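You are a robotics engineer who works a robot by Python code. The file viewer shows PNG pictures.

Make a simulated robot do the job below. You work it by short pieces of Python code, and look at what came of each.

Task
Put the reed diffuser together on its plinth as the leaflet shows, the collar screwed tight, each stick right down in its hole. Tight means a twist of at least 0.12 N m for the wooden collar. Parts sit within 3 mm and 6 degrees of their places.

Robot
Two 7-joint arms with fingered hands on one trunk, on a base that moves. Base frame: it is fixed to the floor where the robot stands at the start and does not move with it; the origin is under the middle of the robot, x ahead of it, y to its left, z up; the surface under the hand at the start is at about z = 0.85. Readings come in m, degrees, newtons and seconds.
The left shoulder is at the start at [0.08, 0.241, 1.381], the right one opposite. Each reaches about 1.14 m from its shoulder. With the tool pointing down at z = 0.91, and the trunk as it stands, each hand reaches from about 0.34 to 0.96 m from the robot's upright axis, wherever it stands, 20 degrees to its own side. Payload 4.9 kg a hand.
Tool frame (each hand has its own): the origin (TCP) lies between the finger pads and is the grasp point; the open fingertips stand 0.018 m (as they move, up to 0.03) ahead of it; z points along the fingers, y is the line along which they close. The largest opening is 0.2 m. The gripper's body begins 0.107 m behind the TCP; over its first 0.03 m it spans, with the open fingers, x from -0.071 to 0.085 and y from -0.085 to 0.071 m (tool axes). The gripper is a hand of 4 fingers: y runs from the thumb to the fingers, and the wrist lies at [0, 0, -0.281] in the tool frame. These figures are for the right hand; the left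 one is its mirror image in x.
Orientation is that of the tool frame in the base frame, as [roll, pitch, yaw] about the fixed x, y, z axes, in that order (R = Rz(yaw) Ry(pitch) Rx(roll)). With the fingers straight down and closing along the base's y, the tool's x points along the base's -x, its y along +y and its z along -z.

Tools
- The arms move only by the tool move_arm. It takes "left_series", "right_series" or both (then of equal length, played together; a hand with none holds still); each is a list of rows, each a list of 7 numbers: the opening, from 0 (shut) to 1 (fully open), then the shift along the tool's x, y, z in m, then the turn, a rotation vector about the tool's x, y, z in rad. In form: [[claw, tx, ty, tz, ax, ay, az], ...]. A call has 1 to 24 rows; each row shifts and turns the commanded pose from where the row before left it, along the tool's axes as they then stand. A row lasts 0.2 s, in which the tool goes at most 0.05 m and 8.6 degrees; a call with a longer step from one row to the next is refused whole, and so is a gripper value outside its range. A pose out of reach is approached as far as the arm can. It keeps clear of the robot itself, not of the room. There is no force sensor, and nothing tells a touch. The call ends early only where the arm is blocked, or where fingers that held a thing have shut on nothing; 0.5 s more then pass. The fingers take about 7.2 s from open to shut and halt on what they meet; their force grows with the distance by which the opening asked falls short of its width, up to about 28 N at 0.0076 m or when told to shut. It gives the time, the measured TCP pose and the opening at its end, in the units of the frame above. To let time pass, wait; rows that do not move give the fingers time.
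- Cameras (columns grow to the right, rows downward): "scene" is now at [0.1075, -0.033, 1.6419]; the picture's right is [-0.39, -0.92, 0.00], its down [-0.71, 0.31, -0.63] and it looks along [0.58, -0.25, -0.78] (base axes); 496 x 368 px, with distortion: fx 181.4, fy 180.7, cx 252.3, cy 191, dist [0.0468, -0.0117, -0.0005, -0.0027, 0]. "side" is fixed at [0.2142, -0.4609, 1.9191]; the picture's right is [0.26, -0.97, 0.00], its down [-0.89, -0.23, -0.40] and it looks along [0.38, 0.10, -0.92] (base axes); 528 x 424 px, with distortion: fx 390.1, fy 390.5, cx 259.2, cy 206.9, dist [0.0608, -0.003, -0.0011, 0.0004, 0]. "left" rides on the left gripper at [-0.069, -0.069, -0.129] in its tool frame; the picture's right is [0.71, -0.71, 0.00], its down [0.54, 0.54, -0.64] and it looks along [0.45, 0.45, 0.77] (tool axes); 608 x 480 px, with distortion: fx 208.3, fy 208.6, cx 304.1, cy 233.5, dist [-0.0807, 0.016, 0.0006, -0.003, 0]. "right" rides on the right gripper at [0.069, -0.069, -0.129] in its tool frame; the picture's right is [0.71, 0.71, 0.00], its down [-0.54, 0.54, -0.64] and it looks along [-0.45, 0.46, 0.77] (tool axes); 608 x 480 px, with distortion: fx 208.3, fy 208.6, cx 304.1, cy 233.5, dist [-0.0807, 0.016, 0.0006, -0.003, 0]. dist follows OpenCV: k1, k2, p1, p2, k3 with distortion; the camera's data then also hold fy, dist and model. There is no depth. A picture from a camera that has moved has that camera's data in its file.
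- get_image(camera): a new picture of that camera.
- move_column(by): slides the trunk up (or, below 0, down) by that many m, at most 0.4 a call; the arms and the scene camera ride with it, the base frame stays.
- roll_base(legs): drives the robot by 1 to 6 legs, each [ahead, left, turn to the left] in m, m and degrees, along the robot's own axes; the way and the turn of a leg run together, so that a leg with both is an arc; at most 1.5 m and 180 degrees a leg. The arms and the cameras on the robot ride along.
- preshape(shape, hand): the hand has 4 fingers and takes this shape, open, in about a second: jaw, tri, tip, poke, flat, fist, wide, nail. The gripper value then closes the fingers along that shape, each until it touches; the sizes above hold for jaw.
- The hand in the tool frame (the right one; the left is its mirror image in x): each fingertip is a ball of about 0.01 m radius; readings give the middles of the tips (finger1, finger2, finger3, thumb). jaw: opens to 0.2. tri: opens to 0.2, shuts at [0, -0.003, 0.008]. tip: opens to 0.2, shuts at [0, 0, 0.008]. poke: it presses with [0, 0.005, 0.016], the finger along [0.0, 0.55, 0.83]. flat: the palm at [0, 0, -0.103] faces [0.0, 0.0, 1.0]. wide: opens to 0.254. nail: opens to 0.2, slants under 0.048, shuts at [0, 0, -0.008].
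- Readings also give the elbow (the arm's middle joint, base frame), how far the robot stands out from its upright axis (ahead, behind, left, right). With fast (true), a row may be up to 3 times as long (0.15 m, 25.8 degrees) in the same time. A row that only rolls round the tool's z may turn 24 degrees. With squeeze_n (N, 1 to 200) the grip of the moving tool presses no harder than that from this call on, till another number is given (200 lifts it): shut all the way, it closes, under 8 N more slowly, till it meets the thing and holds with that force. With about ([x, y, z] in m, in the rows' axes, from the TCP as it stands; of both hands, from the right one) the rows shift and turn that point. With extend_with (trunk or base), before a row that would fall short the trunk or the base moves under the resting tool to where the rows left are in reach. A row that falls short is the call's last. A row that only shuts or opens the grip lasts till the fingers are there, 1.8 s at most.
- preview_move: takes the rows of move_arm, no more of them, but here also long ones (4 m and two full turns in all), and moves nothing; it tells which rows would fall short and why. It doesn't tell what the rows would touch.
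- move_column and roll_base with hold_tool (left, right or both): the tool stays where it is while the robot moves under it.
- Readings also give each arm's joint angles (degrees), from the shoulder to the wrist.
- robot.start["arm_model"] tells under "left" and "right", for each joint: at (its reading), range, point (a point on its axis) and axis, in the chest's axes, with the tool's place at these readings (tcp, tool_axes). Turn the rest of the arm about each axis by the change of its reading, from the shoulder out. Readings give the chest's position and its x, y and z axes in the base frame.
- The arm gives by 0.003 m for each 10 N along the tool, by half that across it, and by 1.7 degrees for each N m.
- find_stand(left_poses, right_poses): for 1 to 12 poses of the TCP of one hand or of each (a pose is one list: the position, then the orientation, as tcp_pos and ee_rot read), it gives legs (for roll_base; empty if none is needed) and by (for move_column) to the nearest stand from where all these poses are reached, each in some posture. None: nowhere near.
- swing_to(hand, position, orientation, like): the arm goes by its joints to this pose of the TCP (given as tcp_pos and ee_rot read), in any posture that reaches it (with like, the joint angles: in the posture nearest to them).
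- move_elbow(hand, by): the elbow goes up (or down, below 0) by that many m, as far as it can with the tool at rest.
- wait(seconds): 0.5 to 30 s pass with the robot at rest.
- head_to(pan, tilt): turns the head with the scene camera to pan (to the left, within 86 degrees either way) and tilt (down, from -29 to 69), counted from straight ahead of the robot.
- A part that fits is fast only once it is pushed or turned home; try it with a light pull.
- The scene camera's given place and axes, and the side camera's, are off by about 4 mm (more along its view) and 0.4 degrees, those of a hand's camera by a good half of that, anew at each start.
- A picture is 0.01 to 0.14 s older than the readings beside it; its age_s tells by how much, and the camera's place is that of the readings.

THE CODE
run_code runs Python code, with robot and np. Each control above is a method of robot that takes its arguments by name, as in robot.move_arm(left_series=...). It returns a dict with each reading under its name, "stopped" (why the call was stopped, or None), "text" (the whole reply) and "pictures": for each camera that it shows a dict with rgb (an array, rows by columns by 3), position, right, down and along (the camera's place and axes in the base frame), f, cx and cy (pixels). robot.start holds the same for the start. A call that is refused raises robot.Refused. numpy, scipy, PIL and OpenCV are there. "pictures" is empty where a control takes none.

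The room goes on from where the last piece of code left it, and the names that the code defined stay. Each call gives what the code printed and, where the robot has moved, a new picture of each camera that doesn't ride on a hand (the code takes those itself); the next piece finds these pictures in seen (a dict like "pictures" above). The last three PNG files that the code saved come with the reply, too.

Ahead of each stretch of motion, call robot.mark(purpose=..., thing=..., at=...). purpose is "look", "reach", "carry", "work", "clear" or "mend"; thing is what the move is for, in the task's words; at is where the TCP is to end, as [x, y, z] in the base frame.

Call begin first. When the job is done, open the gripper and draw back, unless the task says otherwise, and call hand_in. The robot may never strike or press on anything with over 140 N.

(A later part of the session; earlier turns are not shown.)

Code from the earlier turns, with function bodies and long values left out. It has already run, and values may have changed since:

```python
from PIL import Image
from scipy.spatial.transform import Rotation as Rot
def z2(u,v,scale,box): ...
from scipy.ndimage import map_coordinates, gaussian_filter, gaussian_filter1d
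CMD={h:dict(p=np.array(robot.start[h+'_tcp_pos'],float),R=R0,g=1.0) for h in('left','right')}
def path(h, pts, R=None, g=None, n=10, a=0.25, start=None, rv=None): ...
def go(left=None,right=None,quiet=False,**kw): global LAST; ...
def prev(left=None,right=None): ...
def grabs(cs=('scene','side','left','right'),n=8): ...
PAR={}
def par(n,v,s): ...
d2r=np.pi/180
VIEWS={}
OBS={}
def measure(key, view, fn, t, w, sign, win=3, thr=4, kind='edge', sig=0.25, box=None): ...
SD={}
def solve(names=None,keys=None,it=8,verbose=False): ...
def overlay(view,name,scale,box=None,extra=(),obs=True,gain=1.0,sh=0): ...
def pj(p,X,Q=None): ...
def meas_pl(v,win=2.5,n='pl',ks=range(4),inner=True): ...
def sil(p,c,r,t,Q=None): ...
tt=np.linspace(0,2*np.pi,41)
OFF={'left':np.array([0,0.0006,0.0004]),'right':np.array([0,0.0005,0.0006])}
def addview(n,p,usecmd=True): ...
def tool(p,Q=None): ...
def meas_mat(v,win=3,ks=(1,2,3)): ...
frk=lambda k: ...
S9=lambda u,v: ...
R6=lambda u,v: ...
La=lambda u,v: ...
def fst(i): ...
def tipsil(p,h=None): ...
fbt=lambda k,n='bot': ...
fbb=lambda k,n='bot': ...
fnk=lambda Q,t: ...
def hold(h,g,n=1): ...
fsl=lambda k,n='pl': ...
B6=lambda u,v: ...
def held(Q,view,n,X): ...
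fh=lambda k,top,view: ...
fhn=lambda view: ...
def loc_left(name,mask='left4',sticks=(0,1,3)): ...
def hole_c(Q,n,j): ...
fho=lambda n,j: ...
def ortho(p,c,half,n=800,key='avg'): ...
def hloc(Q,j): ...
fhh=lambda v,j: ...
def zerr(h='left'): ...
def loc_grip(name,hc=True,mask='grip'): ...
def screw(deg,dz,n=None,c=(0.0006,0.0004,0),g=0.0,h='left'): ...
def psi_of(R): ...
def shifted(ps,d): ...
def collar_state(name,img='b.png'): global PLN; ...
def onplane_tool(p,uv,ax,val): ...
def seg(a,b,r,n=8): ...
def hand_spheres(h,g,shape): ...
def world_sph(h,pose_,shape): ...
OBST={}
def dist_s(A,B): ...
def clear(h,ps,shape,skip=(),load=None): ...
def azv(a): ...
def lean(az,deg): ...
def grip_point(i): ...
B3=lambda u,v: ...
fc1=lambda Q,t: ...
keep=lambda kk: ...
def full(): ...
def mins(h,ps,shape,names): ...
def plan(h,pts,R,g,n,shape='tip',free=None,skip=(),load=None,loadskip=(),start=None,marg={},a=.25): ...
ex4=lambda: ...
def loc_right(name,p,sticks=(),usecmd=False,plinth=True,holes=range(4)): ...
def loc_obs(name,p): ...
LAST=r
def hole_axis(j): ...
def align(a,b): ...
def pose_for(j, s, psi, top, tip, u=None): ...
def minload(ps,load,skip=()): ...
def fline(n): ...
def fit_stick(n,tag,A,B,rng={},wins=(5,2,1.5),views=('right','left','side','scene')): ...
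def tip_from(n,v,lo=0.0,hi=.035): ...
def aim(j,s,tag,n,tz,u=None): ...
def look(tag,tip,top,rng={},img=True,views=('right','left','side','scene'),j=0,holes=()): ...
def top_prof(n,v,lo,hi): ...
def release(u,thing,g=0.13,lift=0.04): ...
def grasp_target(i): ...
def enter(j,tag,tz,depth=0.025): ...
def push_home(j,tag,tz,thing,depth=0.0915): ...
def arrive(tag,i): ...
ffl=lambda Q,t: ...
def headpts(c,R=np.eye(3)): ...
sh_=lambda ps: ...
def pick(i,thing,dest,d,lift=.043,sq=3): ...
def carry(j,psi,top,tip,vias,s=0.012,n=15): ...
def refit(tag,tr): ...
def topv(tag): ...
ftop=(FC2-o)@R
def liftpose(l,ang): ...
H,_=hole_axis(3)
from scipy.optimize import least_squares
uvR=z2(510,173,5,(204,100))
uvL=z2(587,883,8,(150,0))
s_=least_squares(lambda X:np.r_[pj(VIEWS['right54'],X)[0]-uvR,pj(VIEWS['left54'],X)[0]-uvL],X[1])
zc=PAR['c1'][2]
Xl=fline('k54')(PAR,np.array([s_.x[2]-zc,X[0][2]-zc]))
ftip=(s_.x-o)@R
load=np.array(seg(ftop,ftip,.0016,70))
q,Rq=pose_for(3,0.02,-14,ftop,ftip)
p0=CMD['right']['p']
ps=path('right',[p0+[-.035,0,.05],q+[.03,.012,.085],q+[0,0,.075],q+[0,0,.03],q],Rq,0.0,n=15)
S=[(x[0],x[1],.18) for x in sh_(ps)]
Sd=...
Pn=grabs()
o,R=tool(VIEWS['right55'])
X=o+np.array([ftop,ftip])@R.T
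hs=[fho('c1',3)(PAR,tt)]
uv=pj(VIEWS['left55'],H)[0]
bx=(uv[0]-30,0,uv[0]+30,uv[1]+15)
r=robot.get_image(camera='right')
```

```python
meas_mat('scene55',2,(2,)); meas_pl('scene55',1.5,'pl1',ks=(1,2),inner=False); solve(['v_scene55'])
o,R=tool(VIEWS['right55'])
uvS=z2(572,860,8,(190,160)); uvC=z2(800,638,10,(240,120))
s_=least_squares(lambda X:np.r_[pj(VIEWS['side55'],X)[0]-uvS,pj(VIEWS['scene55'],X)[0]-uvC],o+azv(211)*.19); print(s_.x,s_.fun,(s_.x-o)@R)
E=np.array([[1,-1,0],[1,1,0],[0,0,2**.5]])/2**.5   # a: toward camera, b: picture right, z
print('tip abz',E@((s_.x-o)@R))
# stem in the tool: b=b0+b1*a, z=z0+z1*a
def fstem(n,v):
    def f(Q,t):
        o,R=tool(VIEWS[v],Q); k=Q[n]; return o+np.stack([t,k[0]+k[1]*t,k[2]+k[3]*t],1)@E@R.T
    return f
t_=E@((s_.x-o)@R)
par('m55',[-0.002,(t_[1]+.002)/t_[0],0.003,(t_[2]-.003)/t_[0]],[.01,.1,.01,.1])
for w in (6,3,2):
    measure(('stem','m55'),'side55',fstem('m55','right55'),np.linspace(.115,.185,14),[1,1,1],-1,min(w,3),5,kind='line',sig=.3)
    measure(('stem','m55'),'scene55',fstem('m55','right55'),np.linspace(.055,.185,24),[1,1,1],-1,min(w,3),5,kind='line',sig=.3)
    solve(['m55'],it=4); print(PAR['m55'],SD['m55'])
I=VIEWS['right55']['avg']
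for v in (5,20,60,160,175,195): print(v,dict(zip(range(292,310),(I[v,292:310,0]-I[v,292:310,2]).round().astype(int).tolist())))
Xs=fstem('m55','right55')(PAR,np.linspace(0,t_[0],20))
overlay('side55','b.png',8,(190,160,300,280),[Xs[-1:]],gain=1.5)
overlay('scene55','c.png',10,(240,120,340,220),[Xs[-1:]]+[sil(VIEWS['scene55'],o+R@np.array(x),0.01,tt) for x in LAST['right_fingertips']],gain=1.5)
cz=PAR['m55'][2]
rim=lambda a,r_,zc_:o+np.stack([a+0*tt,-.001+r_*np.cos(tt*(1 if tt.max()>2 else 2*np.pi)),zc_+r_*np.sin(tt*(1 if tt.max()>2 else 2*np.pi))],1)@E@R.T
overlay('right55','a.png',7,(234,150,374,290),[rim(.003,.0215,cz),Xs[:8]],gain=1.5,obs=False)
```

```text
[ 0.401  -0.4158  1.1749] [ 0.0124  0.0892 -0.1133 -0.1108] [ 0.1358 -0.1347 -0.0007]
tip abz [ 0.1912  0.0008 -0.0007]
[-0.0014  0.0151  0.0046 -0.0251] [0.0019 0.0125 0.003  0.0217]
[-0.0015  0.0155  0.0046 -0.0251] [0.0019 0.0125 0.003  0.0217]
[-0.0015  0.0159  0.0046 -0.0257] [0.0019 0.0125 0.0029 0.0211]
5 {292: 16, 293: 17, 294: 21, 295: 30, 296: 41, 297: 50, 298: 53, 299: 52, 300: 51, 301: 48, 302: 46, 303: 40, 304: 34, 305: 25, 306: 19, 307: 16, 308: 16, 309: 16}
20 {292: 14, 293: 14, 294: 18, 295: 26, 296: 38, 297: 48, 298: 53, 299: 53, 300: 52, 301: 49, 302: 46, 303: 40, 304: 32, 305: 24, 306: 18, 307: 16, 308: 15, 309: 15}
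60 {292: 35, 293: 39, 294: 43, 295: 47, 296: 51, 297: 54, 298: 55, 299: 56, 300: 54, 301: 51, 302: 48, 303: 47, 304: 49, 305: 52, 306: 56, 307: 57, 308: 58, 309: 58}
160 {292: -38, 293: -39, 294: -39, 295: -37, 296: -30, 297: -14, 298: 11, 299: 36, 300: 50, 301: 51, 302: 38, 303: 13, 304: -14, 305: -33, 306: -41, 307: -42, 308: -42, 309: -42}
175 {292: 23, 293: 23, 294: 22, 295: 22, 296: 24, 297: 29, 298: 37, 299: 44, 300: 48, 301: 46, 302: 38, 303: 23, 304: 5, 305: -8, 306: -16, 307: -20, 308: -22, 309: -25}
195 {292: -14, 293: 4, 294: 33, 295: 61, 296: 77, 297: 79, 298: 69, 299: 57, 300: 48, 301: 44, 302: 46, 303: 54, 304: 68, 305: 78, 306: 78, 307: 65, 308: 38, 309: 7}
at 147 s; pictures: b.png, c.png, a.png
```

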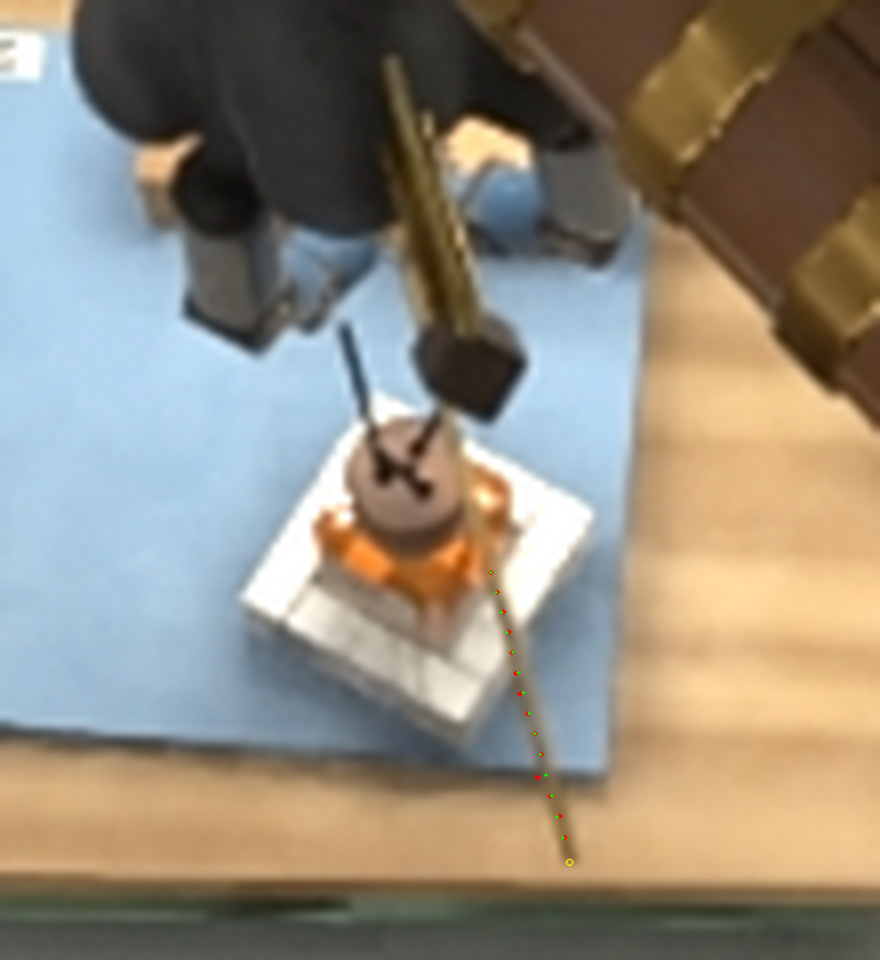

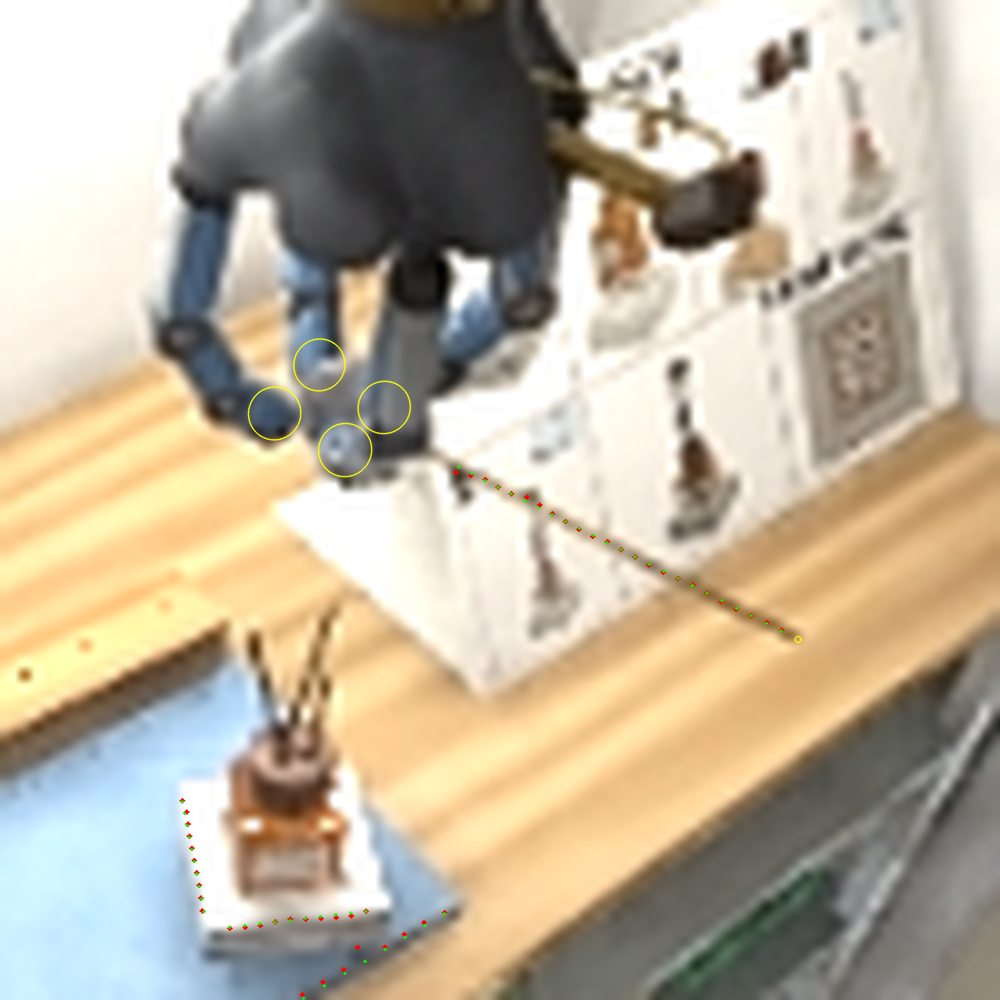

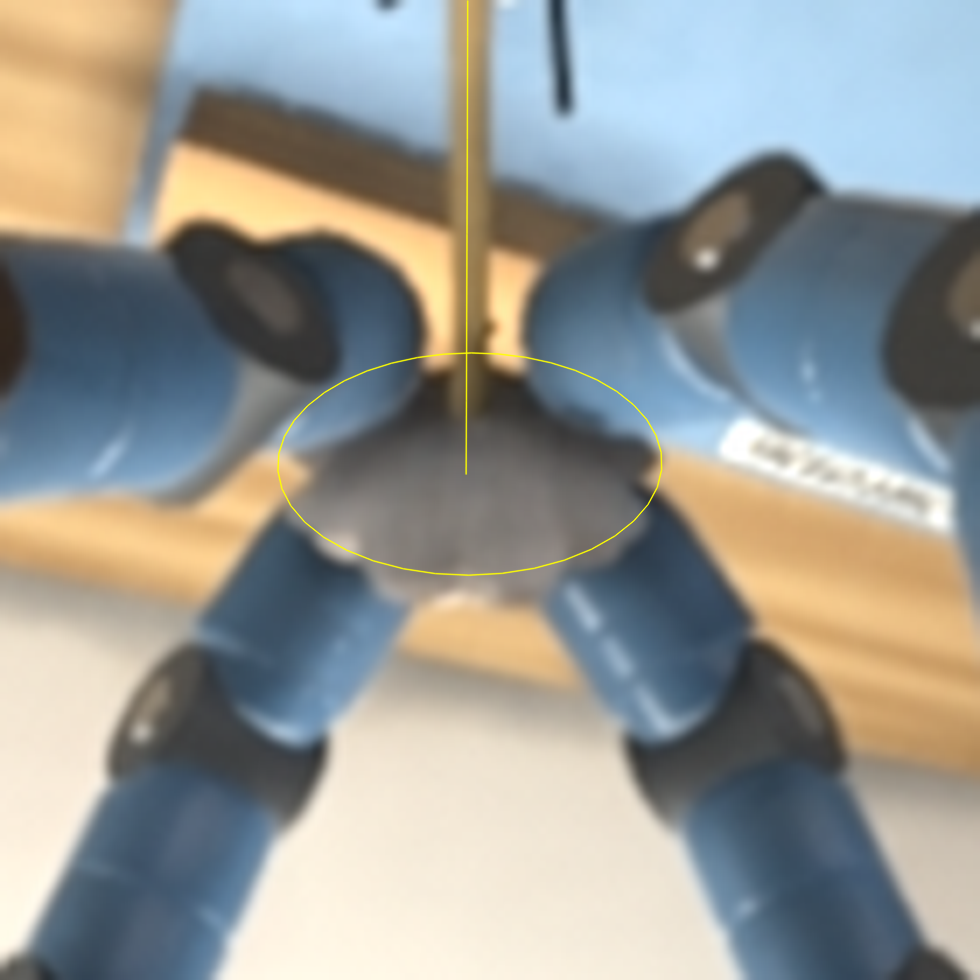

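```python
k=PAR['m55']; gtop=np.array([0.001,k[0],0.004])@E; gtip=np.array([0.191,k[0]+k[1]*.191,0.0])@E
for j in robot.start['arm_model']['right']['joints'] if 'joints' in robot.start['arm_model']['right'] else [robot.start['arm_model']['right']]: print(j)
def Rlev(th):
    z=azv(th); a=np.array([0,0,-1.]); b=np.cross(z,a); return Rot.from_matrix(np.stack([a,b,z],1)@E)
def rowsto(poses):
    rows=[]; p,Rr=CMD['right']['p'],CMD['right']['R']
    for q,Rq in poses:
        rows.append([0.0]+list(map(float,Rr.inv().apply(q-p)))+list(map(float,(Rr.inv()*Rq).as_rotvec()))); p,Rr=q,Rq
    return rows
for th in (0,15,31,45,60,80):
    P=[pose_for(3,s,Rlev(th),gtop,gtip) for s in(0.08,0.02,-0.075)]
    print('---',th,P[-1][0]); print(robot.preview_move(right_series=rowsto(P))['text'])
    for s in(-0.085,-0.075,-0.065):
        q,Rq=pose_for(3,s,Rlev(th),gtop,gtip)
        print(s,[{k_:round(v*1e3,1) for k_,v in mins('right',sh_([(q,Rq,g)]),'jaw',['r0','r1','r2','bottle','leaflet']).items()}.values().__repr__().replace('np.float64','') for g in(.11,.22)])
```

```text
{'at': [76.25, 72.26, -68.33, 108.36, 78.47, -115.34, -63.97], 'range': [[-107.0, 107.0], [-66.0, 124.0], [-147.0, 147.0], [2.0, 147.0], [-164.0, 164.0], [-115.0, 115.0], [-172.0, 172.0]], 'point': [[0.074, -0.2385, 0.1111], [0.0744, -0.2387, 0.0008], [0.1049, -0.3629, -0.0397], [0.2146, -0.648, -0.1197], [0.3425, -0.6304, -0.0698], [0.5696, -0.5187, 0.0516], [0.5701, -0.5189, -0.0184]], 'axis': [[0.004, -0.0016, -1.0], [-0.9714, -0.2376, -0.0035], [0.2275, -0.9256, -0.3024], [-0.295, -0.3614, 0.8845], [0.8091, 0.3979, 0.4324], [0.439, -0.8985, 0.0052], [0.0068, -0.0025, -1.0]], 'slides': [False, False, False, False, False, False, False], 'tcp': [0.5716, -0.5194, -0.2291], 'tool_axes': [[-1.0, -0.0003, -0.0068], [-0.0002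, 1.0, -0.0025], [0.0068, -0.0025, -1.0]]}
--- 0 [ 0.5618 -0.3189  1.0819]
right hand would fall short: row 1, 2, 3 (row 1: joint 4 at its end (1 is at the shoulder); short by 0.03 m and 54.0 degrees; another posture of the arm reaches the last pose; with extend_with the robot looks for a place from which the rows are in reach)
right fingertips at the last pose, as now bent (base frame): [[0.569, -0.302, 1.068], [0.567, -0.3, 1.099], [0.568, -0.333, 1.101], [0.569, -0.332, 1.069]]
-0.085 ['dict_values([(-1.6), (-1.2), (9.0), (61.2), (196.3)])', 'dict_values([(-6.0), (-7.7), (14.8), (59.2), (188.6)])']
-0.075 ['dict_values([(7.0), (6.9), (10.6), (69.3), (199.4)])', 'dict_values([(0.1), (-0.1), (15.8), (67.2), (191.8)])']
-0.065 ['dict_values([(15.8), (15.8), (15.0), (77.8), (202.6)])', 'dict_values([(9.3), (9.4), (17.9), (75.4), (194.9)])']
--- 15 [ 0.5616 -0.32    1.0819]
right hand would fall short: row 1, 2, 3 (row 1: joint 4 at its end (1 is at the shoulder); short by 0.027 m and 46.0 degrees; another posture of the arm reaches the last pose; with extend_with the robot looks for a place from which the rows are in reach)
right fingertips at the last pose, as now bent (base frame): [[0.565, -0.302, 1.068], [0.563, -0.3, 1.099], [0.572, -0.332, 1.101], [0.572, -0.33, 1.069]]
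-0.085 ['dict_values([(1.0), (-3.3), (5.7), (61.2), (188.0)])', 'dict_values([(-0.1), (-10.7), (12.6), (59.2), (183.2)])']
-0.075 ['dict_values([(8.8), (4.7), (6.5), (69.3), (192.0)])', 'dict_values([(4.0), (-2.0), (11.7), (67.3), (187.0)])']
-0.065 ['dict_values([(17.9), (13.7), (11.3), (77.8), (195.8)])', 'dict_values([(11.8), (7.4), (13.5), (75.4), (191.0)])']
--- 31 [ 0.5616 -0.3212  1.0819]
every row is in reach
right fingertips at the last pose, as now bent (base frame): [[0.56, -0.303, 1.068], [0.558, -0.302, 1.099], [0.576, -0.33, 1.101], [0.576, -0.328, 1.069]]
-0.085 ['dict_values([(4.8), (-6.4), (-0.9), (61.2), (171.0)])', 'dict_values([(6.0), (-10.0), (6.4), (59.2), (165.4)])']
-0.075 ['dict_values([(11.4), (2.2), (0.3), (69.3), (174.8)])', 'dict_values([(9.1), (-3.5), (5.0), (67.3), (169.3)])']
-0.065 ['dict_values([(19.8), (10.3), (6.4), (77.8), (178.8)])', 'dict_values([(15.5), (5.6), (7.5), (75.4), (173.2)])']
--- 45 [ 0.5619 -0.3222  1.0819]
every row is in reach
right fingertips at the last pose, as now bent (base frame): [[0.557, -0.304, 1.068], [0.554, -0.304, 1.099], [0.578, -0.327, 1.101], [0.578, -0.325, 1.069]]
-0.085 ['dict_values([(8.4), (-8.6), (-5.2), (61.2), (157.0)])', 'dict_values([(11.0), (-7.0), (2.1), (59.2), (151.2)])']
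-0.075 ['dict_values([(14.2), (-0.0), (-3.6), (69.3), (160.9)])', 'dict_values([(13.6), (-3.4), (0.4), (67.3), (155.0)])']
-0.065 ['dict_values([(21.9), (7.1), (3.8), (77.8), (164.7)])', 'dict_values([(19.1), (4.6), (3.4), (75.4), (158.9)])']
--- 60 [ 0.5625 -0.3232  1.0819]
every row is in reach
right fingertips at the last pose, as now bent (base frame): [[0.553, -0.307, 1.068], [0.551, -0.308, 1.099], [0.58, -0.323, 1.101], [0.579, -0.322, 1.069]]
-0.085 ['dict_values([(11.2), (-9.1), (-9.7), (61.2), (140.5)])', 'dict_values([(14.8), (-2.7), (-3.4), (59.2), (138.5)])']
-0.075 ['dict_values([(16.6), (-2.1), (-4.0), (69.3), (145.3)])', 'dict_values([(17.2), (-1.6), (-3.2), (67.3), (142.1)])']
-0.065 ['dict_values([(24.0), (5.2), (3.5), (77.8), (150.2)])', 'dict_values([(22.3), (4.0), (1.8), (75.4), (145.9)])']
--- 80 [ 0.5637 -0.3242  1.0819]
every row is in reach
right fingertips at the last pose, as now bent (base frame): [[0.55, -0.312, 1.068], [0.548, -0.313, 1.099], [0.581, -0.318, 1.101], [0.58, -0.317, 1.069]]
-0.085 ['dict_values([(6.7), (-2.8), (-7.3), (61.3), (101.9)])', 'dict_values([(8.3), (3.3), (-9.0), (59.2), (101.9)])']
-0.075 ['dict_values([(13.1), (-0.9), (0.1), (69.4), (106.8)])', 'dict_values([(11.3), (3.3), (-5.4), (67.4), (106.8)])']
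-0.065 ['dict_values([(21.2), (5.9), (7.4), (77.9), (111.5)])', 'dict_values([(17.5), (6.4), (3.6), (75.5), (111.5)])']
at 147 s; pictures: scene, side
```

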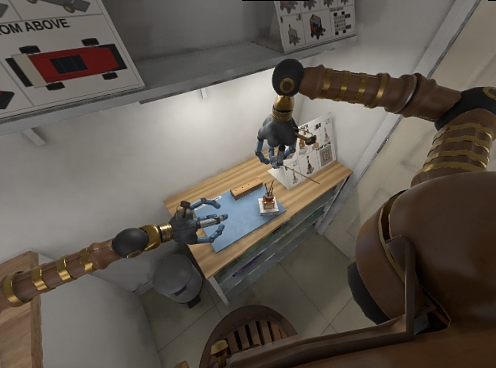

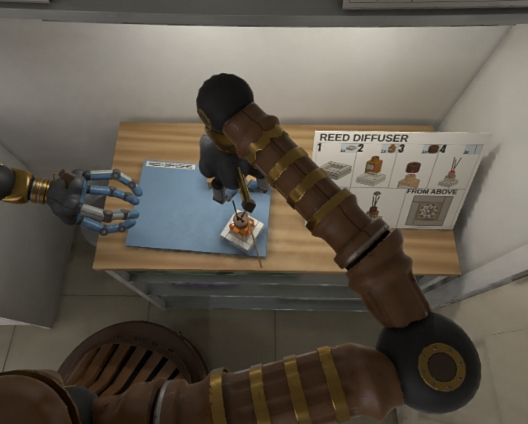

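```python
AM=robot.start['arm_model']['right']
def fk_r(qd):
    T=np.eye(4); ax=[];pt=[]
    for i in range(7):
        a=np.array(AM['axis'][i]); a=a/np.linalg.norm(a); p=np.array(AM['point'][i]); ax.append(T[:3,:3]@a); pt.append(T[:3,:3]@p+T[:3,3])
        Rr=Rot.from_rotvec(a*np.radians(qd[i]-AM['at'][i])).as_matrix(); M_=np.eye(4); M_[:3,:3]=Rr; M_[:3,3]=p-Rr@p; T=T@M_
    C=np.array(LAST['chest axes']).T; c=np.array(LAST['chest position'])
    p=C@(T[:3,:3]@np.array(AM['tcp'])+T[:3,3])+c; Rm=C@T[:3,:3]@np.array(AM['tool_axes']).T
    ax=np.array(ax)@C.T; pt=np.array(pt)@C.T+c
    return p,Rm,np.vstack([np.cross(ax,p-pt).T,ax.T*.3]),pt
def simik(ps,q0):
    qd=np.array(q0,float); out=[]
    for P,Rr,_ in ps:
        for it in range(40):
            p,Rm,J,pt=fk_r(qd); e=np.r_[P-p,.3*(Rr*Rot.from_matrix(Rm).inv()).as_rotvec()]
            dq=J.T@np.linalg.solve(J@J.T+1e-4*np.eye(6),e); qd+=np.degrees(dq)*min(1,.05/max(1e-9,abs(dq).max()))
        out.append(np.r_[qd,pt[3]*100,np.linalg.svd(J)[1][-1]*100])
    return np.array(out)
print(fk_r(LAST['right_joint angles'])[0],LAST['right_tcp_pos'])
p0=CMD['right']['p']
for th in (25,31,40,55):
    q,Rq=pose_for(3,0.02,Rlev(th),gtop,gtip)
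    ps=path('right',[p0+[0,0,.04],q+[0,0,.06]],Rq,0.0,n=16); ps+=path('right',[q,q-[0,0,.085]],None,0.0,n=4,start=ps[-1])
    print(th); print(simik(ps,LAST['right_joint angles'])[[3,7,9,11,13,15,17,19]].round(0))
```

```text
[ 0.5609 -0.3175  1.1908] [0.5652, -0.3192, 1.1869]
25
[[  77.   91.  -77.  132.   90.  -83.  -21.   22.  -67.  139.   16.]
 [  94.   74.  -77.  144.   72.  -66.  -25.    9.  -67.  126.   12.]
 [ 103.   63.  -82.  147.   65.  -56.  -32.    3.  -64.  118.   10.]
 [ 113.   52.  -92.  148.   62.  -44.  -43.   -2.  -58.  110.    8.]
 [ 121.   48. -102.  146.   64.  -31.  -54.   -5.  -54.  107.    7.]
 [ 123.   48. -105.  145.   66.  -26.  -58.   -6.  -53.  107.    6.]
 [ 125.   53. -117.  140.   72.  -14.  -70.   -9.  -55.  110.    4.]
 [ 114.   67. -129.  133.   75.   11.  -74.   -6.  -62.  118.    4.]]
31
[[  78.   90.  -77.  131.   90.  -83.  -22.   22.  -67.  139.   16.]
 [  94.   73.  -77.  142.   77.  -66.  -30.    9.  -67.  126.   12.]
 [ 103.   62.  -81.  145.   72.  -56.  -39.    3.  -64.  117.   10.]
 [ 113.   51.  -89.  145.   74.  -45.  -53.   -2.  -58.  110.    8.]
 [ 120.   45.  -97.  143.   82.  -36.  -69.   -4.  -53.  106.    7.]
 [ 122.   43. -100.  142.   86.  -33.  -75.   -5.  -52.  105.    6.]
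 [ 130.   41. -111.  137.   93.  -32.  -92.   -7.  -48.  103.    7.]
 [ 137.   38. -121.  130.  102.  -34. -110.   -9.  -44.  101.    8.]]
40
[[  78.   90.  -77.  130.   92.  -83.  -24.   21.  -67.  139.   16.]
 [  94.   71.  -75.  139.   83.  -66.  -38.    9.  -67.  124.   12.]
 [ 102.   60.  -79.  141.   83.  -58.  -50.    4.  -63.  116.   11.]
 [ 110.   48.  -84.  139.   89.  -51.  -67.    0.  -57.  108.   10.]
 [ 116.   39.  -89.  137.   97.  -48.  -82.   -1.  -51.  103.   10.]
 [ 118.   36.  -90.  136.  100.  -48.  -87.   -1.  -49.  102.   10.]
 [ 127.   32. -101.  131.  102.  -51.  -99.   -3.  -45.   99.   11.]
 [ 136.   30. -113.  124.  105.  -52. -112.   -5.  -41.   98.   11.]]
55
[[  78.   89.  -76.  129.   94.  -83.  -28.   21.  -67.  138.   16.]
 [  93.   69.  -74.  134.   93.  -69.  -49.   10.  -66.  123.   14.]
 [  99.   58.  -75.  133.   97.  -64.  -64.    6.  -63.  115.   13.]
 [ 103.   46.  -76.  130.  105.  -62.  -80.    4.  -57.  108.   13.]
 [ 105.   38.  -76.  126.  112.  -63.  -93.    5.  -52.  103.   13.]
 [ 105.   35.  -76.  125.  114.  -64.  -96.    5.  -50.  102.   13.]
 [ 111.   29.  -83.  121.  112.  -69. -104.    4.  -46.   99.   12.]
 [ 120.   23.  -92.  115.  110.  -74. -114.    3.  -41.   97.    9.]]
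at 147 s; pictures: none, as the robot has not moved
```

```python
TH=40
q,Rq=pose_for(3,0.085,Rlev(TH),gtop,gtip); load=np.array(seg(gtop,gtip,.0016,70))
ps=path('right',[q],Rq,0.0,n=17)
S=[(x[0],x[1],.11) for x in sh_(path('right',[q],Rq,0.0,n=80))]
clear('right',S,'jaw'); clear('right',S,'jaw',load=load); r=prev(right=ps)
ok='every row' in r['text'] and min(mins('right',S,'jaw',OBST).values())>0.03 and minload(S,load)>0.008; print(ok)
if ok:
    robot.mark(purpose="mend",thing="flower stick",at=list(map(float,q+OFF['right'])))
    r=go(right=ps)
    Pn=grabs()
    Image.fromarray(Pn['right']['rgb']).resize((1216,960),Image.LANCZOS).save('a.png')
    Image.fromarray(Pn['left']['rgb']).resize((1216,960),Image.LANCZOS).save('b.png')
    print(LAST['chest position'],LAST['left_tcp_pos'])
```

```text
right  {'leaflet': (218.8, 0), 'shelf': (126.1, 0), 'bottle': (182.9, 79), 'lefthand': (235.0, 0), 'rack': (290.9, 0), 'r0': (116.4, 0), 'r1': (115.8, 0), 'r2': (114.4, 0)}
right load {'leaflet': (216.6, 79), 'shelf': (236.0, 79), 'bottle': (80.3, 64), 'lefthand': (234.4, 79), 'rack': (200.6, 79), 'r0': (19.3, 79), 'r1': (17.4, 73), 'r2': (10.5, 66)}
every row is in reach
right fingertips at the last pose, as now bent (base frame): [[0.558, -0.303, 1.228], [0.556, -0.303, 1.259], [0.578, -0.328, 1.261], [0.577, -0.326, 1.229]]
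True
t 151.3 stopped None
right pos [0.563, -0.3202, 1.2425] rot [88.5, 45.8, 128.6] gap 0.0278 | err mm [1.2 1.7 0.6] deg [-0.02  0.19 -0.33]
  joints [104.5, 12.4, -64.8, 137.0, 89.6, -74.2, -82.6] elbow [0.0873, -0.3621, 0.9432] tips [[0.0197, -0.0003, 0.007], [-0.0001, 0.0217, 0.0065], [-0.0228, 0.0001, 0.0073], [-0.0001, -0.0195, 0.0068]]
[0.0039, 0.0002, 1.3763] [0.5025, -0.0576, 1.0357]
at 151 s; pictures: scene, side, a.png, b.png
```

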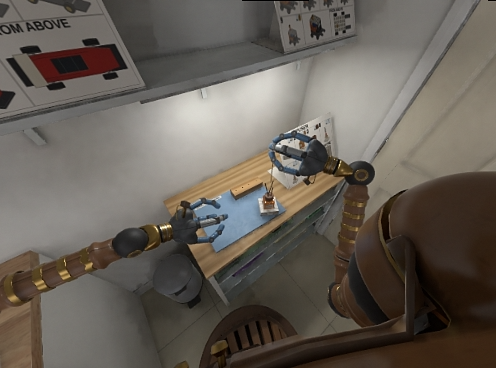

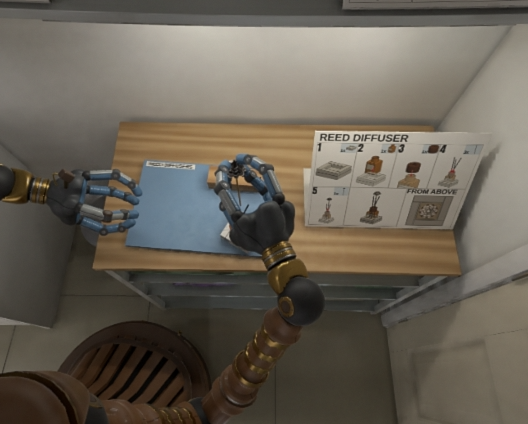

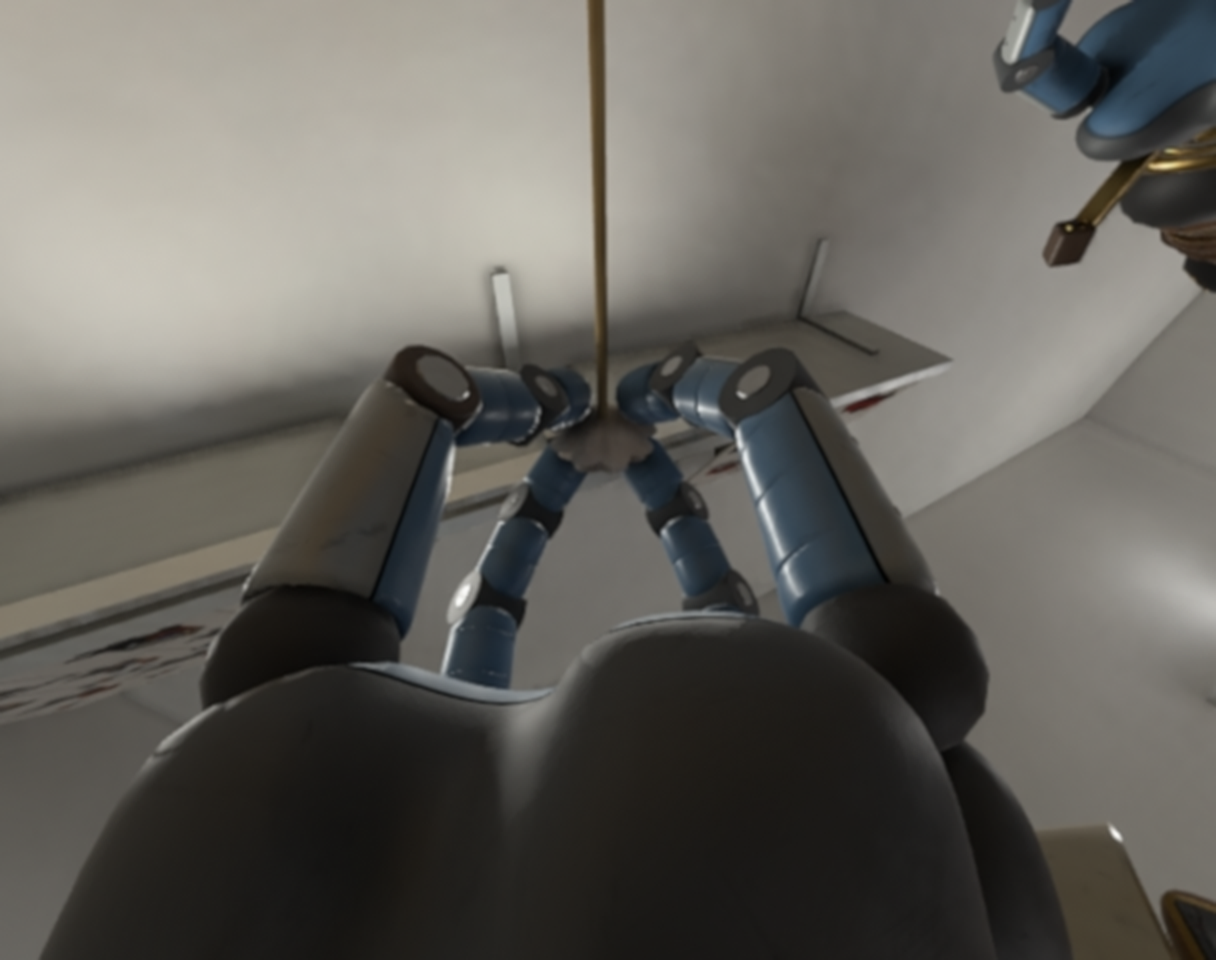

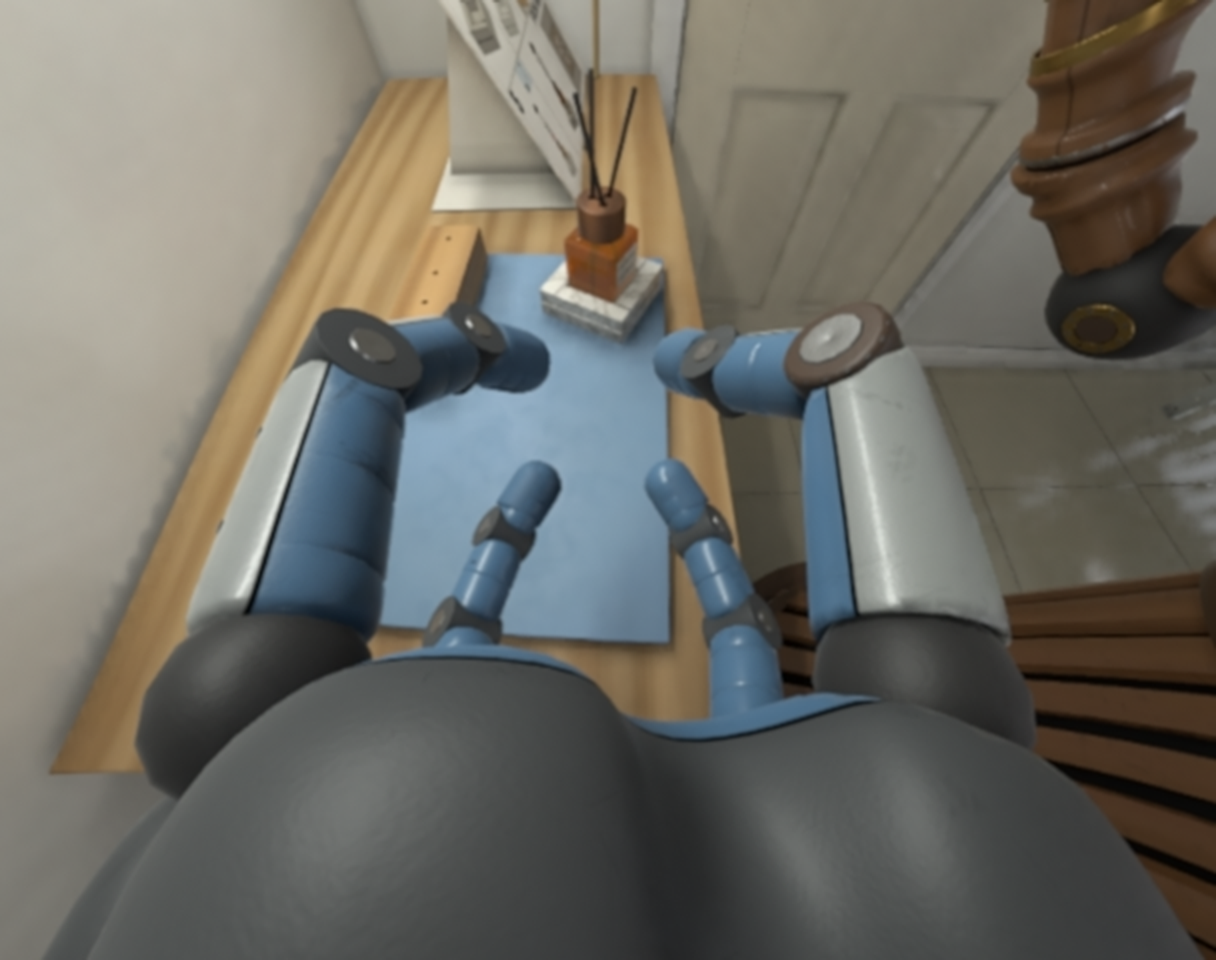

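```python
def look2(tag,Pn=None,rng={},views=('right','left','scene')):
    Pn=Pn or grabs(); addview('right'+tag,Pn['right'],False); loc_obs('left'+tag,Pn['left']); addview('side'+tag,Pn['side']); addview('scene'+tag,Pn['scene'])
    for it in range(2):
        meas_mat('scene'+tag,2,(2,)); meas_pl('scene'+tag,1.5,'pl1',ks=(1,2),inner=False); solve(['v_scene'+tag])
    o,R=tool(VIEWS['right'+tag]); A,B=o+np.array([gtop,gtip])@R.T; print('tool-cmd',o-CMD['right']['p'],'pred',A-H,B-H); return A,B
A,B=look2('56',Pn)
fit_stick('k56','56',A,B,rng=dict(right=(.165,.24),left=(.092,.125),scene=(.09,.21)),views=('right','left','scene'),wins=(6,3,2))
o,R=tool(VIEWS['right56']); X=fline('k56')(PAR,np.array([B[2]-zc,A[2]-zc])); print(X-H,((X-o)@R)@E.T)
def pics(tag,X):
    uv=pj(VIEWS['left'+tag],H)[0]; bx=(uv[0]-30,0,uv[0]+30,uv[1]+15)
    Image.fromarray(np.hstack([overlay('left'+tag,None,9,bx,[],gain=1.3,obs=False),overlay('left'+tag,None,9,bx,[X[:1]]+hs,gain=1.3)])).save('b.png')
    uv=pj(VIEWS['scene'+tag],H)[0]; bx=(uv[0]-15,uv[1]-45,uv[0]+25,uv[1]+20)
    Image.fromarray(np.hstack([overlay('scene'+tag,None,16,bx,[],gain=1.3,obs=False),overlay('scene'+tag,None,16,bx,[X[:1]]+hs,gain=1.3)])).save('c.png')
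    overlay('right'+tag,'a.png',4,(204,0,404,260),[],gain=1.5)
pics('56',X)
P=[aim(3,s,'56','k56',B[2]-zc) for s in(.05,0.01,-0.03,-0.065)]
print(robot.preview_move(right_series=rowsto(P))['text'])
```

```text
tool-cmd [0.0008 0.0024 0.0012] pred [0.0014 0.0002 0.2743] [0.0008 0.0003 0.0842]
k56 [ 0.5675 -0.3195 -0.0108  0.0071  0.0842] [0.0009 0.0009 0.0081 0.0073 0.01  ] {'right': np.float64(0.02), 'left': np.float64(-0.0), 'scene': np.float64(-0.07)}
[[ 0.0014 -0.0006  0.0842]
 [-0.0007  0.0007  0.2743]] [[ 0.191   0.0005 -0.0001]
 [ 0.001   0.0003  0.0027]]
every row is in reach
right fingertips at the last pose, as now bent (base frame): [[0.559, -0.305, 1.08], [0.558, -0.304, 1.11], [0.578, -0.328, 1.111], [0.577, -0.326, 1.08]]
at 151 s; pictures: scene, side, b.png, c.png, a.png
```

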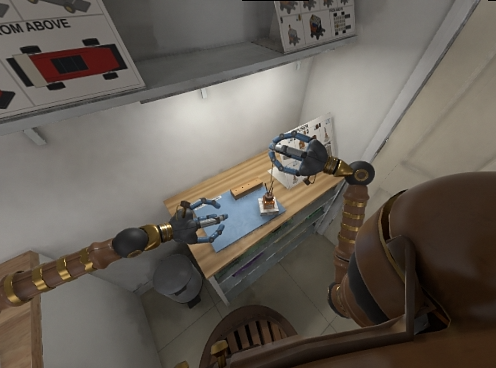

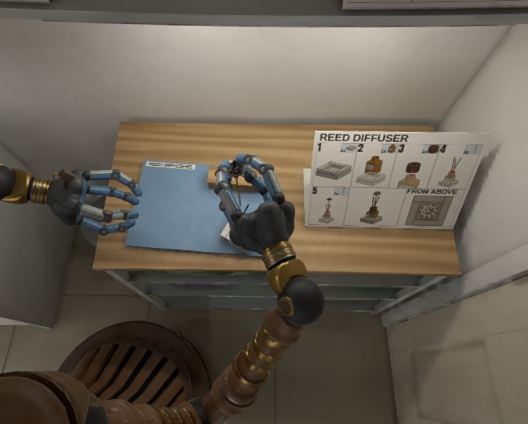

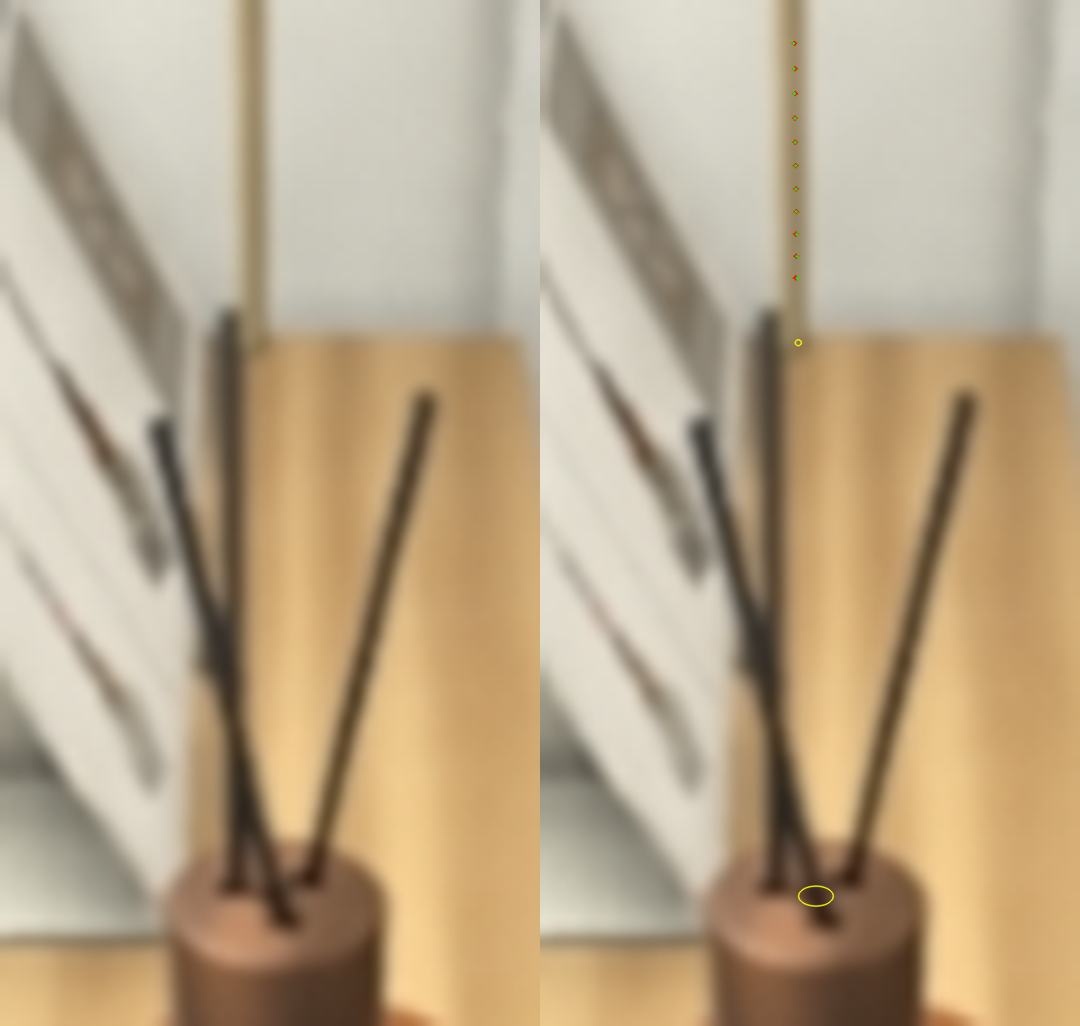

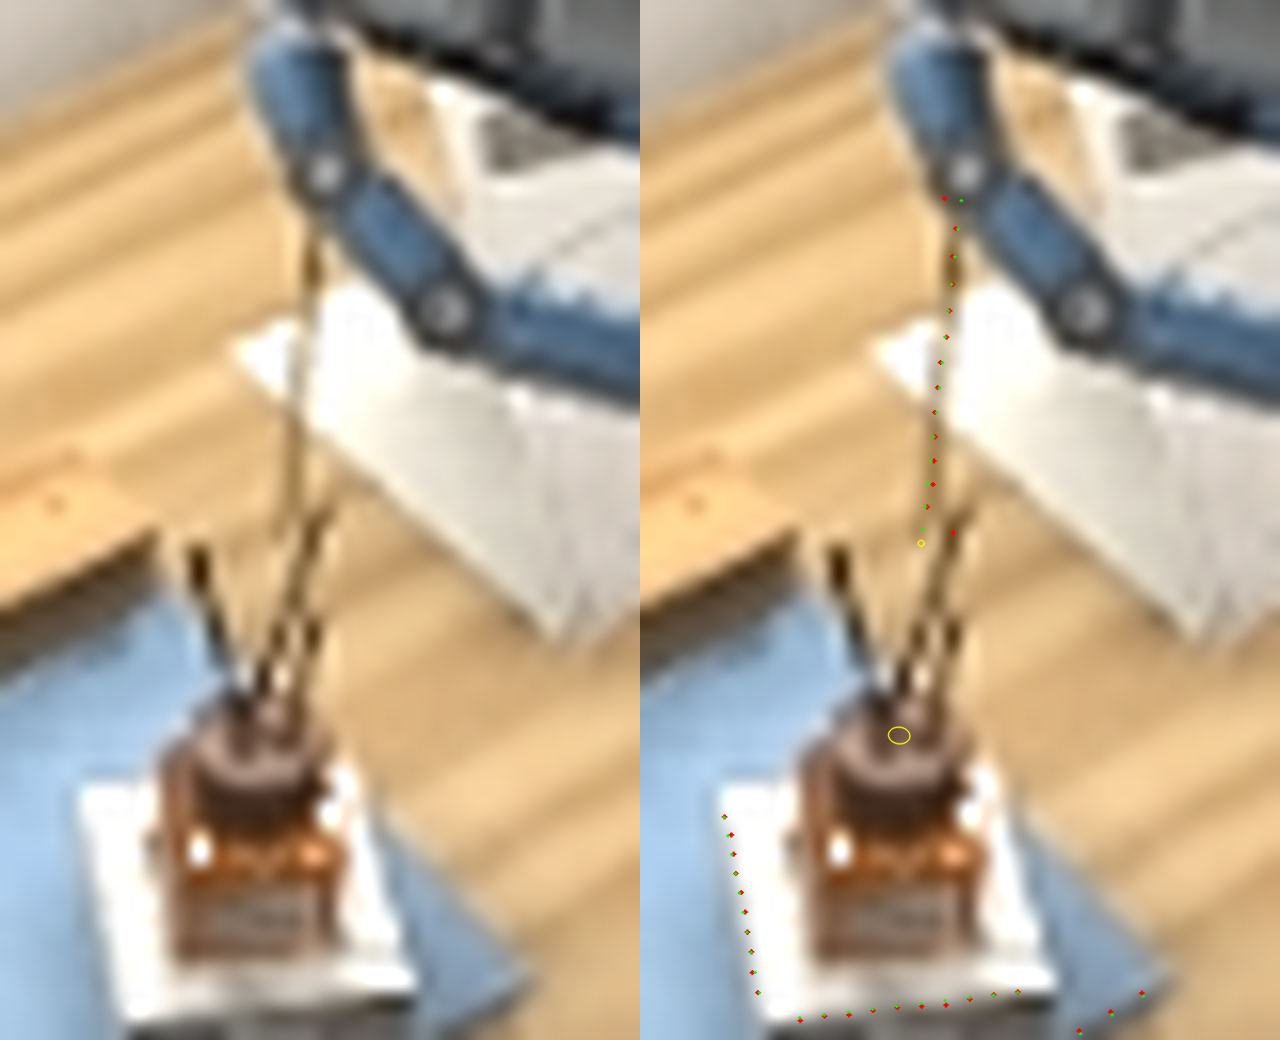

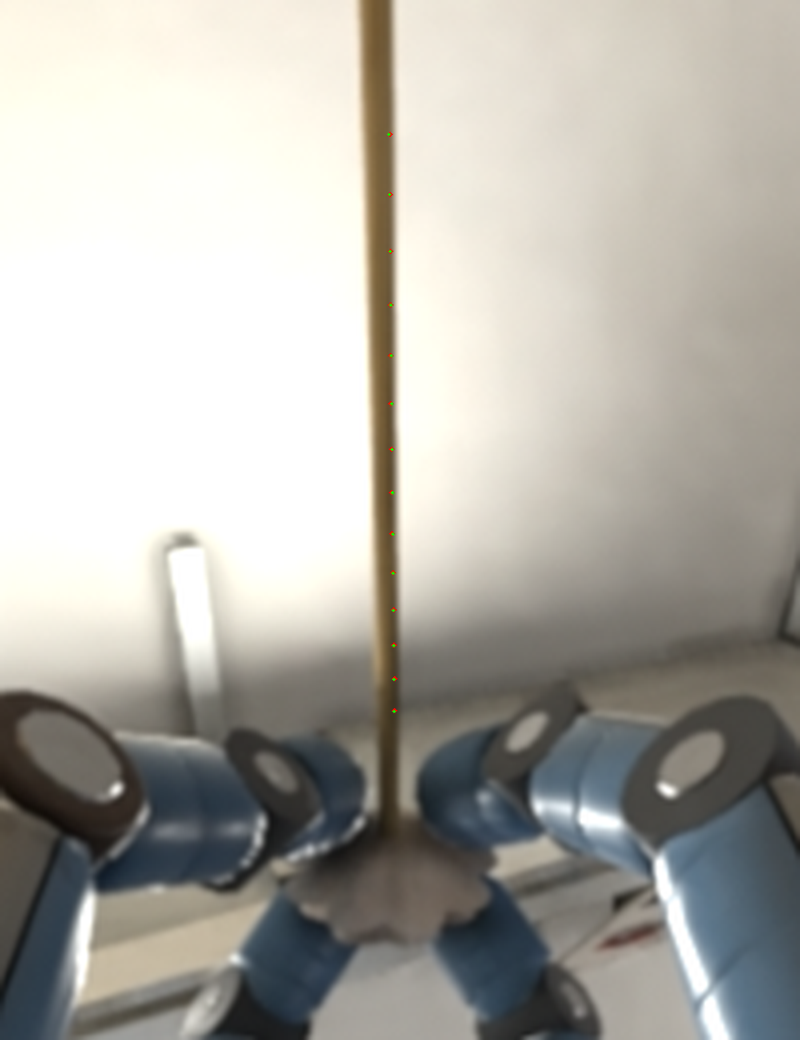

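```python
def centres(v,rows,u0f,hw,ch=2,bg=None,minc=6):
    I=VIEWS[v]['avg'][...,ch]; out=[]
    for r_ in rows:
        u=u0f(r_)+np.arange(-hw,hw+.01,.1); y=map_coordinates(I,[np.full_like(u,r_),u],order=3)
        if bg is not None: y=y/np.maximum(8,map_coordinates(bg[...,ch],[np.full_like(u,r_),u],order=3))*100
        g=np.gradient(y)*10; i0,i1=np.argmin(g),np.argmax(g)
        if i0<i1 and -g[i0]>minc and g[i1]>minc: out.append([(u[i0]+u[i1])/2,r_,u[i1]-u[i0]])
    return np.array(out)
def ucurve(v,line,tr,Q=None):
    t=np.linspace(*tr,60); uv=pj(VIEWS[v],np.stack([line[0]+line[2]*t,line[1]+line[3]*t,zc+t],1),Q); i=np.argsort(uv[:,1]); return lambda r_:np.interp(r_,uv[i,1],uv[i,0])
def fit2(tag,A,B,rowsL,rowsS):
    tz=B[2]-zc; d=(A-B)/(A-B)[2]; X0=B-d*tz; l0=np.array([X0[0],X0[1],d[0],d[1]])
    tr=dict(right=(tz+.05,tz+.19),left=(tz-.01,min(.135,tz+.19)),scene=(tz-.01,tz+.19))
    C=dict(right=centres('right'+tag,range(4,165,6),ucurve('right'+tag,l0,tr['right']),9),left=centres('left'+tag,rowsL,ucurve('left'+tag,l0,tr['left']),3.2,minc=4),scene=centres('scene'+tag,rowsS,ucurve('scene'+tag,l0,tr['scene']),2,ch=0,minc=6))
    sg=dict(right=.3,left=.3,scene=.4); vn='v_right'+tag
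    def res(x):
        Q=dict(PAR); Q[vn]=x[4:10]; out=[x[4:7]/.0006,x[7:10]/(.15*d2r),[x[10]/.12,x[11]/.2]]
        for v in C:
            if len(C[v]): out.append((ucurve(v+tag,x[:4],tr[v],Q)(C[v][:,1])-C[v][:,0]+dict(right=0,scene=x[10],left=x[11])[v])/sg[v])
        o,R=tool(VIEWS['right'+tag],Q); t=A[2]-zc; out.append([((np.array([x[0]+x[2]*t,x[1]+x[3]*t,A[2]])-o)@R[:,2]-0.0035)/.002])
        return np.concatenate(out)
    s=least_squares(res,np.r_[l0,np.zeros(8)],x_scale=np.r_[[1e-3]*10,.1,.1],loss='soft_l1'); sd=np.sqrt(np.diag(np.linalg.inv(s.jac.T@s.jac)))
    PAR['k'+tag]=np.r_[s.x[:4],tz]; PAR[vn]=s.x[4:10]; X=fline('k'+tag)(PAR,np.array([tz,A[2]-zc])); o,R=tool(VIEWS['right'+tag])
    print({v:(len(C[v]),np.median(C[v][:,2]).round(2) if len(C[v]) else 0) for v in C},'line',s.x[:4],'sd',sd[:4],'adj',s.x[4:],'rms',s.fun.std().round(2)); print('tip,top - H',X-H,'abz',((X-o)@R)@E.T)
    for v in C: OBS.pop((('line','k'+tag),v+tag),None)
    return X,C
X,C=fit2('56',A,B,range(2,33),range(167,182))
pics('56',X); print(C['left'][::4],C['scene'])
```

```text
{'right': (27, np.float64(6.7)), 'left': (31, np.float64(2.9)), 'scene': (14, np.float64(1.4))} line [ 0.568  -0.3211 -0.0107  0.0114] sd [0.0007 0.0011 0.0054 0.0054] adj [-0.0001  0.0001 -0.      0.0001  0.0001  0.     -0.0238  0.0176] rms 0.31
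tip,top - H [[ 0.0019 -0.0019  0.0842]
 [-0.0001  0.0003  0.2743]] abz [[ 0.191  -0.001  -0.0005]
 [ 0.001  -0.0006  0.0029]]
[[297.48     2.       3.    ]
 [297.5817   6.       3.    ]
 [297.6826  10.       2.8   ]
 [297.7327  14.       2.9   ]
 [297.732   18.       2.9   ]
 [297.8304  22.       2.9   ]
 [297.8781  26.       2.8   ]
 [297.8749  30.       2.8   ]] [[271.9924 167.       1.3   ]
 [271.8776 168.       1.3   ]
 [271.8128 169.       1.4   ]
 [271.3981 170.       1.8   ]
 [271.3833 171.       1.8   ]
 [271.0686 172.       1.4   ]
 [271.1539 173.       1.4   ]
 [270.9392 174.       1.4   ]
 [271.0246 175.       1.4   ]
 [271.0099 176.       1.4   ]
 [270.9453 177.       1.3   ]
 [270.9307 178.       1.3   ]
 [270.8661 179.       1.4   ]
 [270.6515 180.       1.6   ]]
at 151 s; pictures: b.png, c.png, a.png
```

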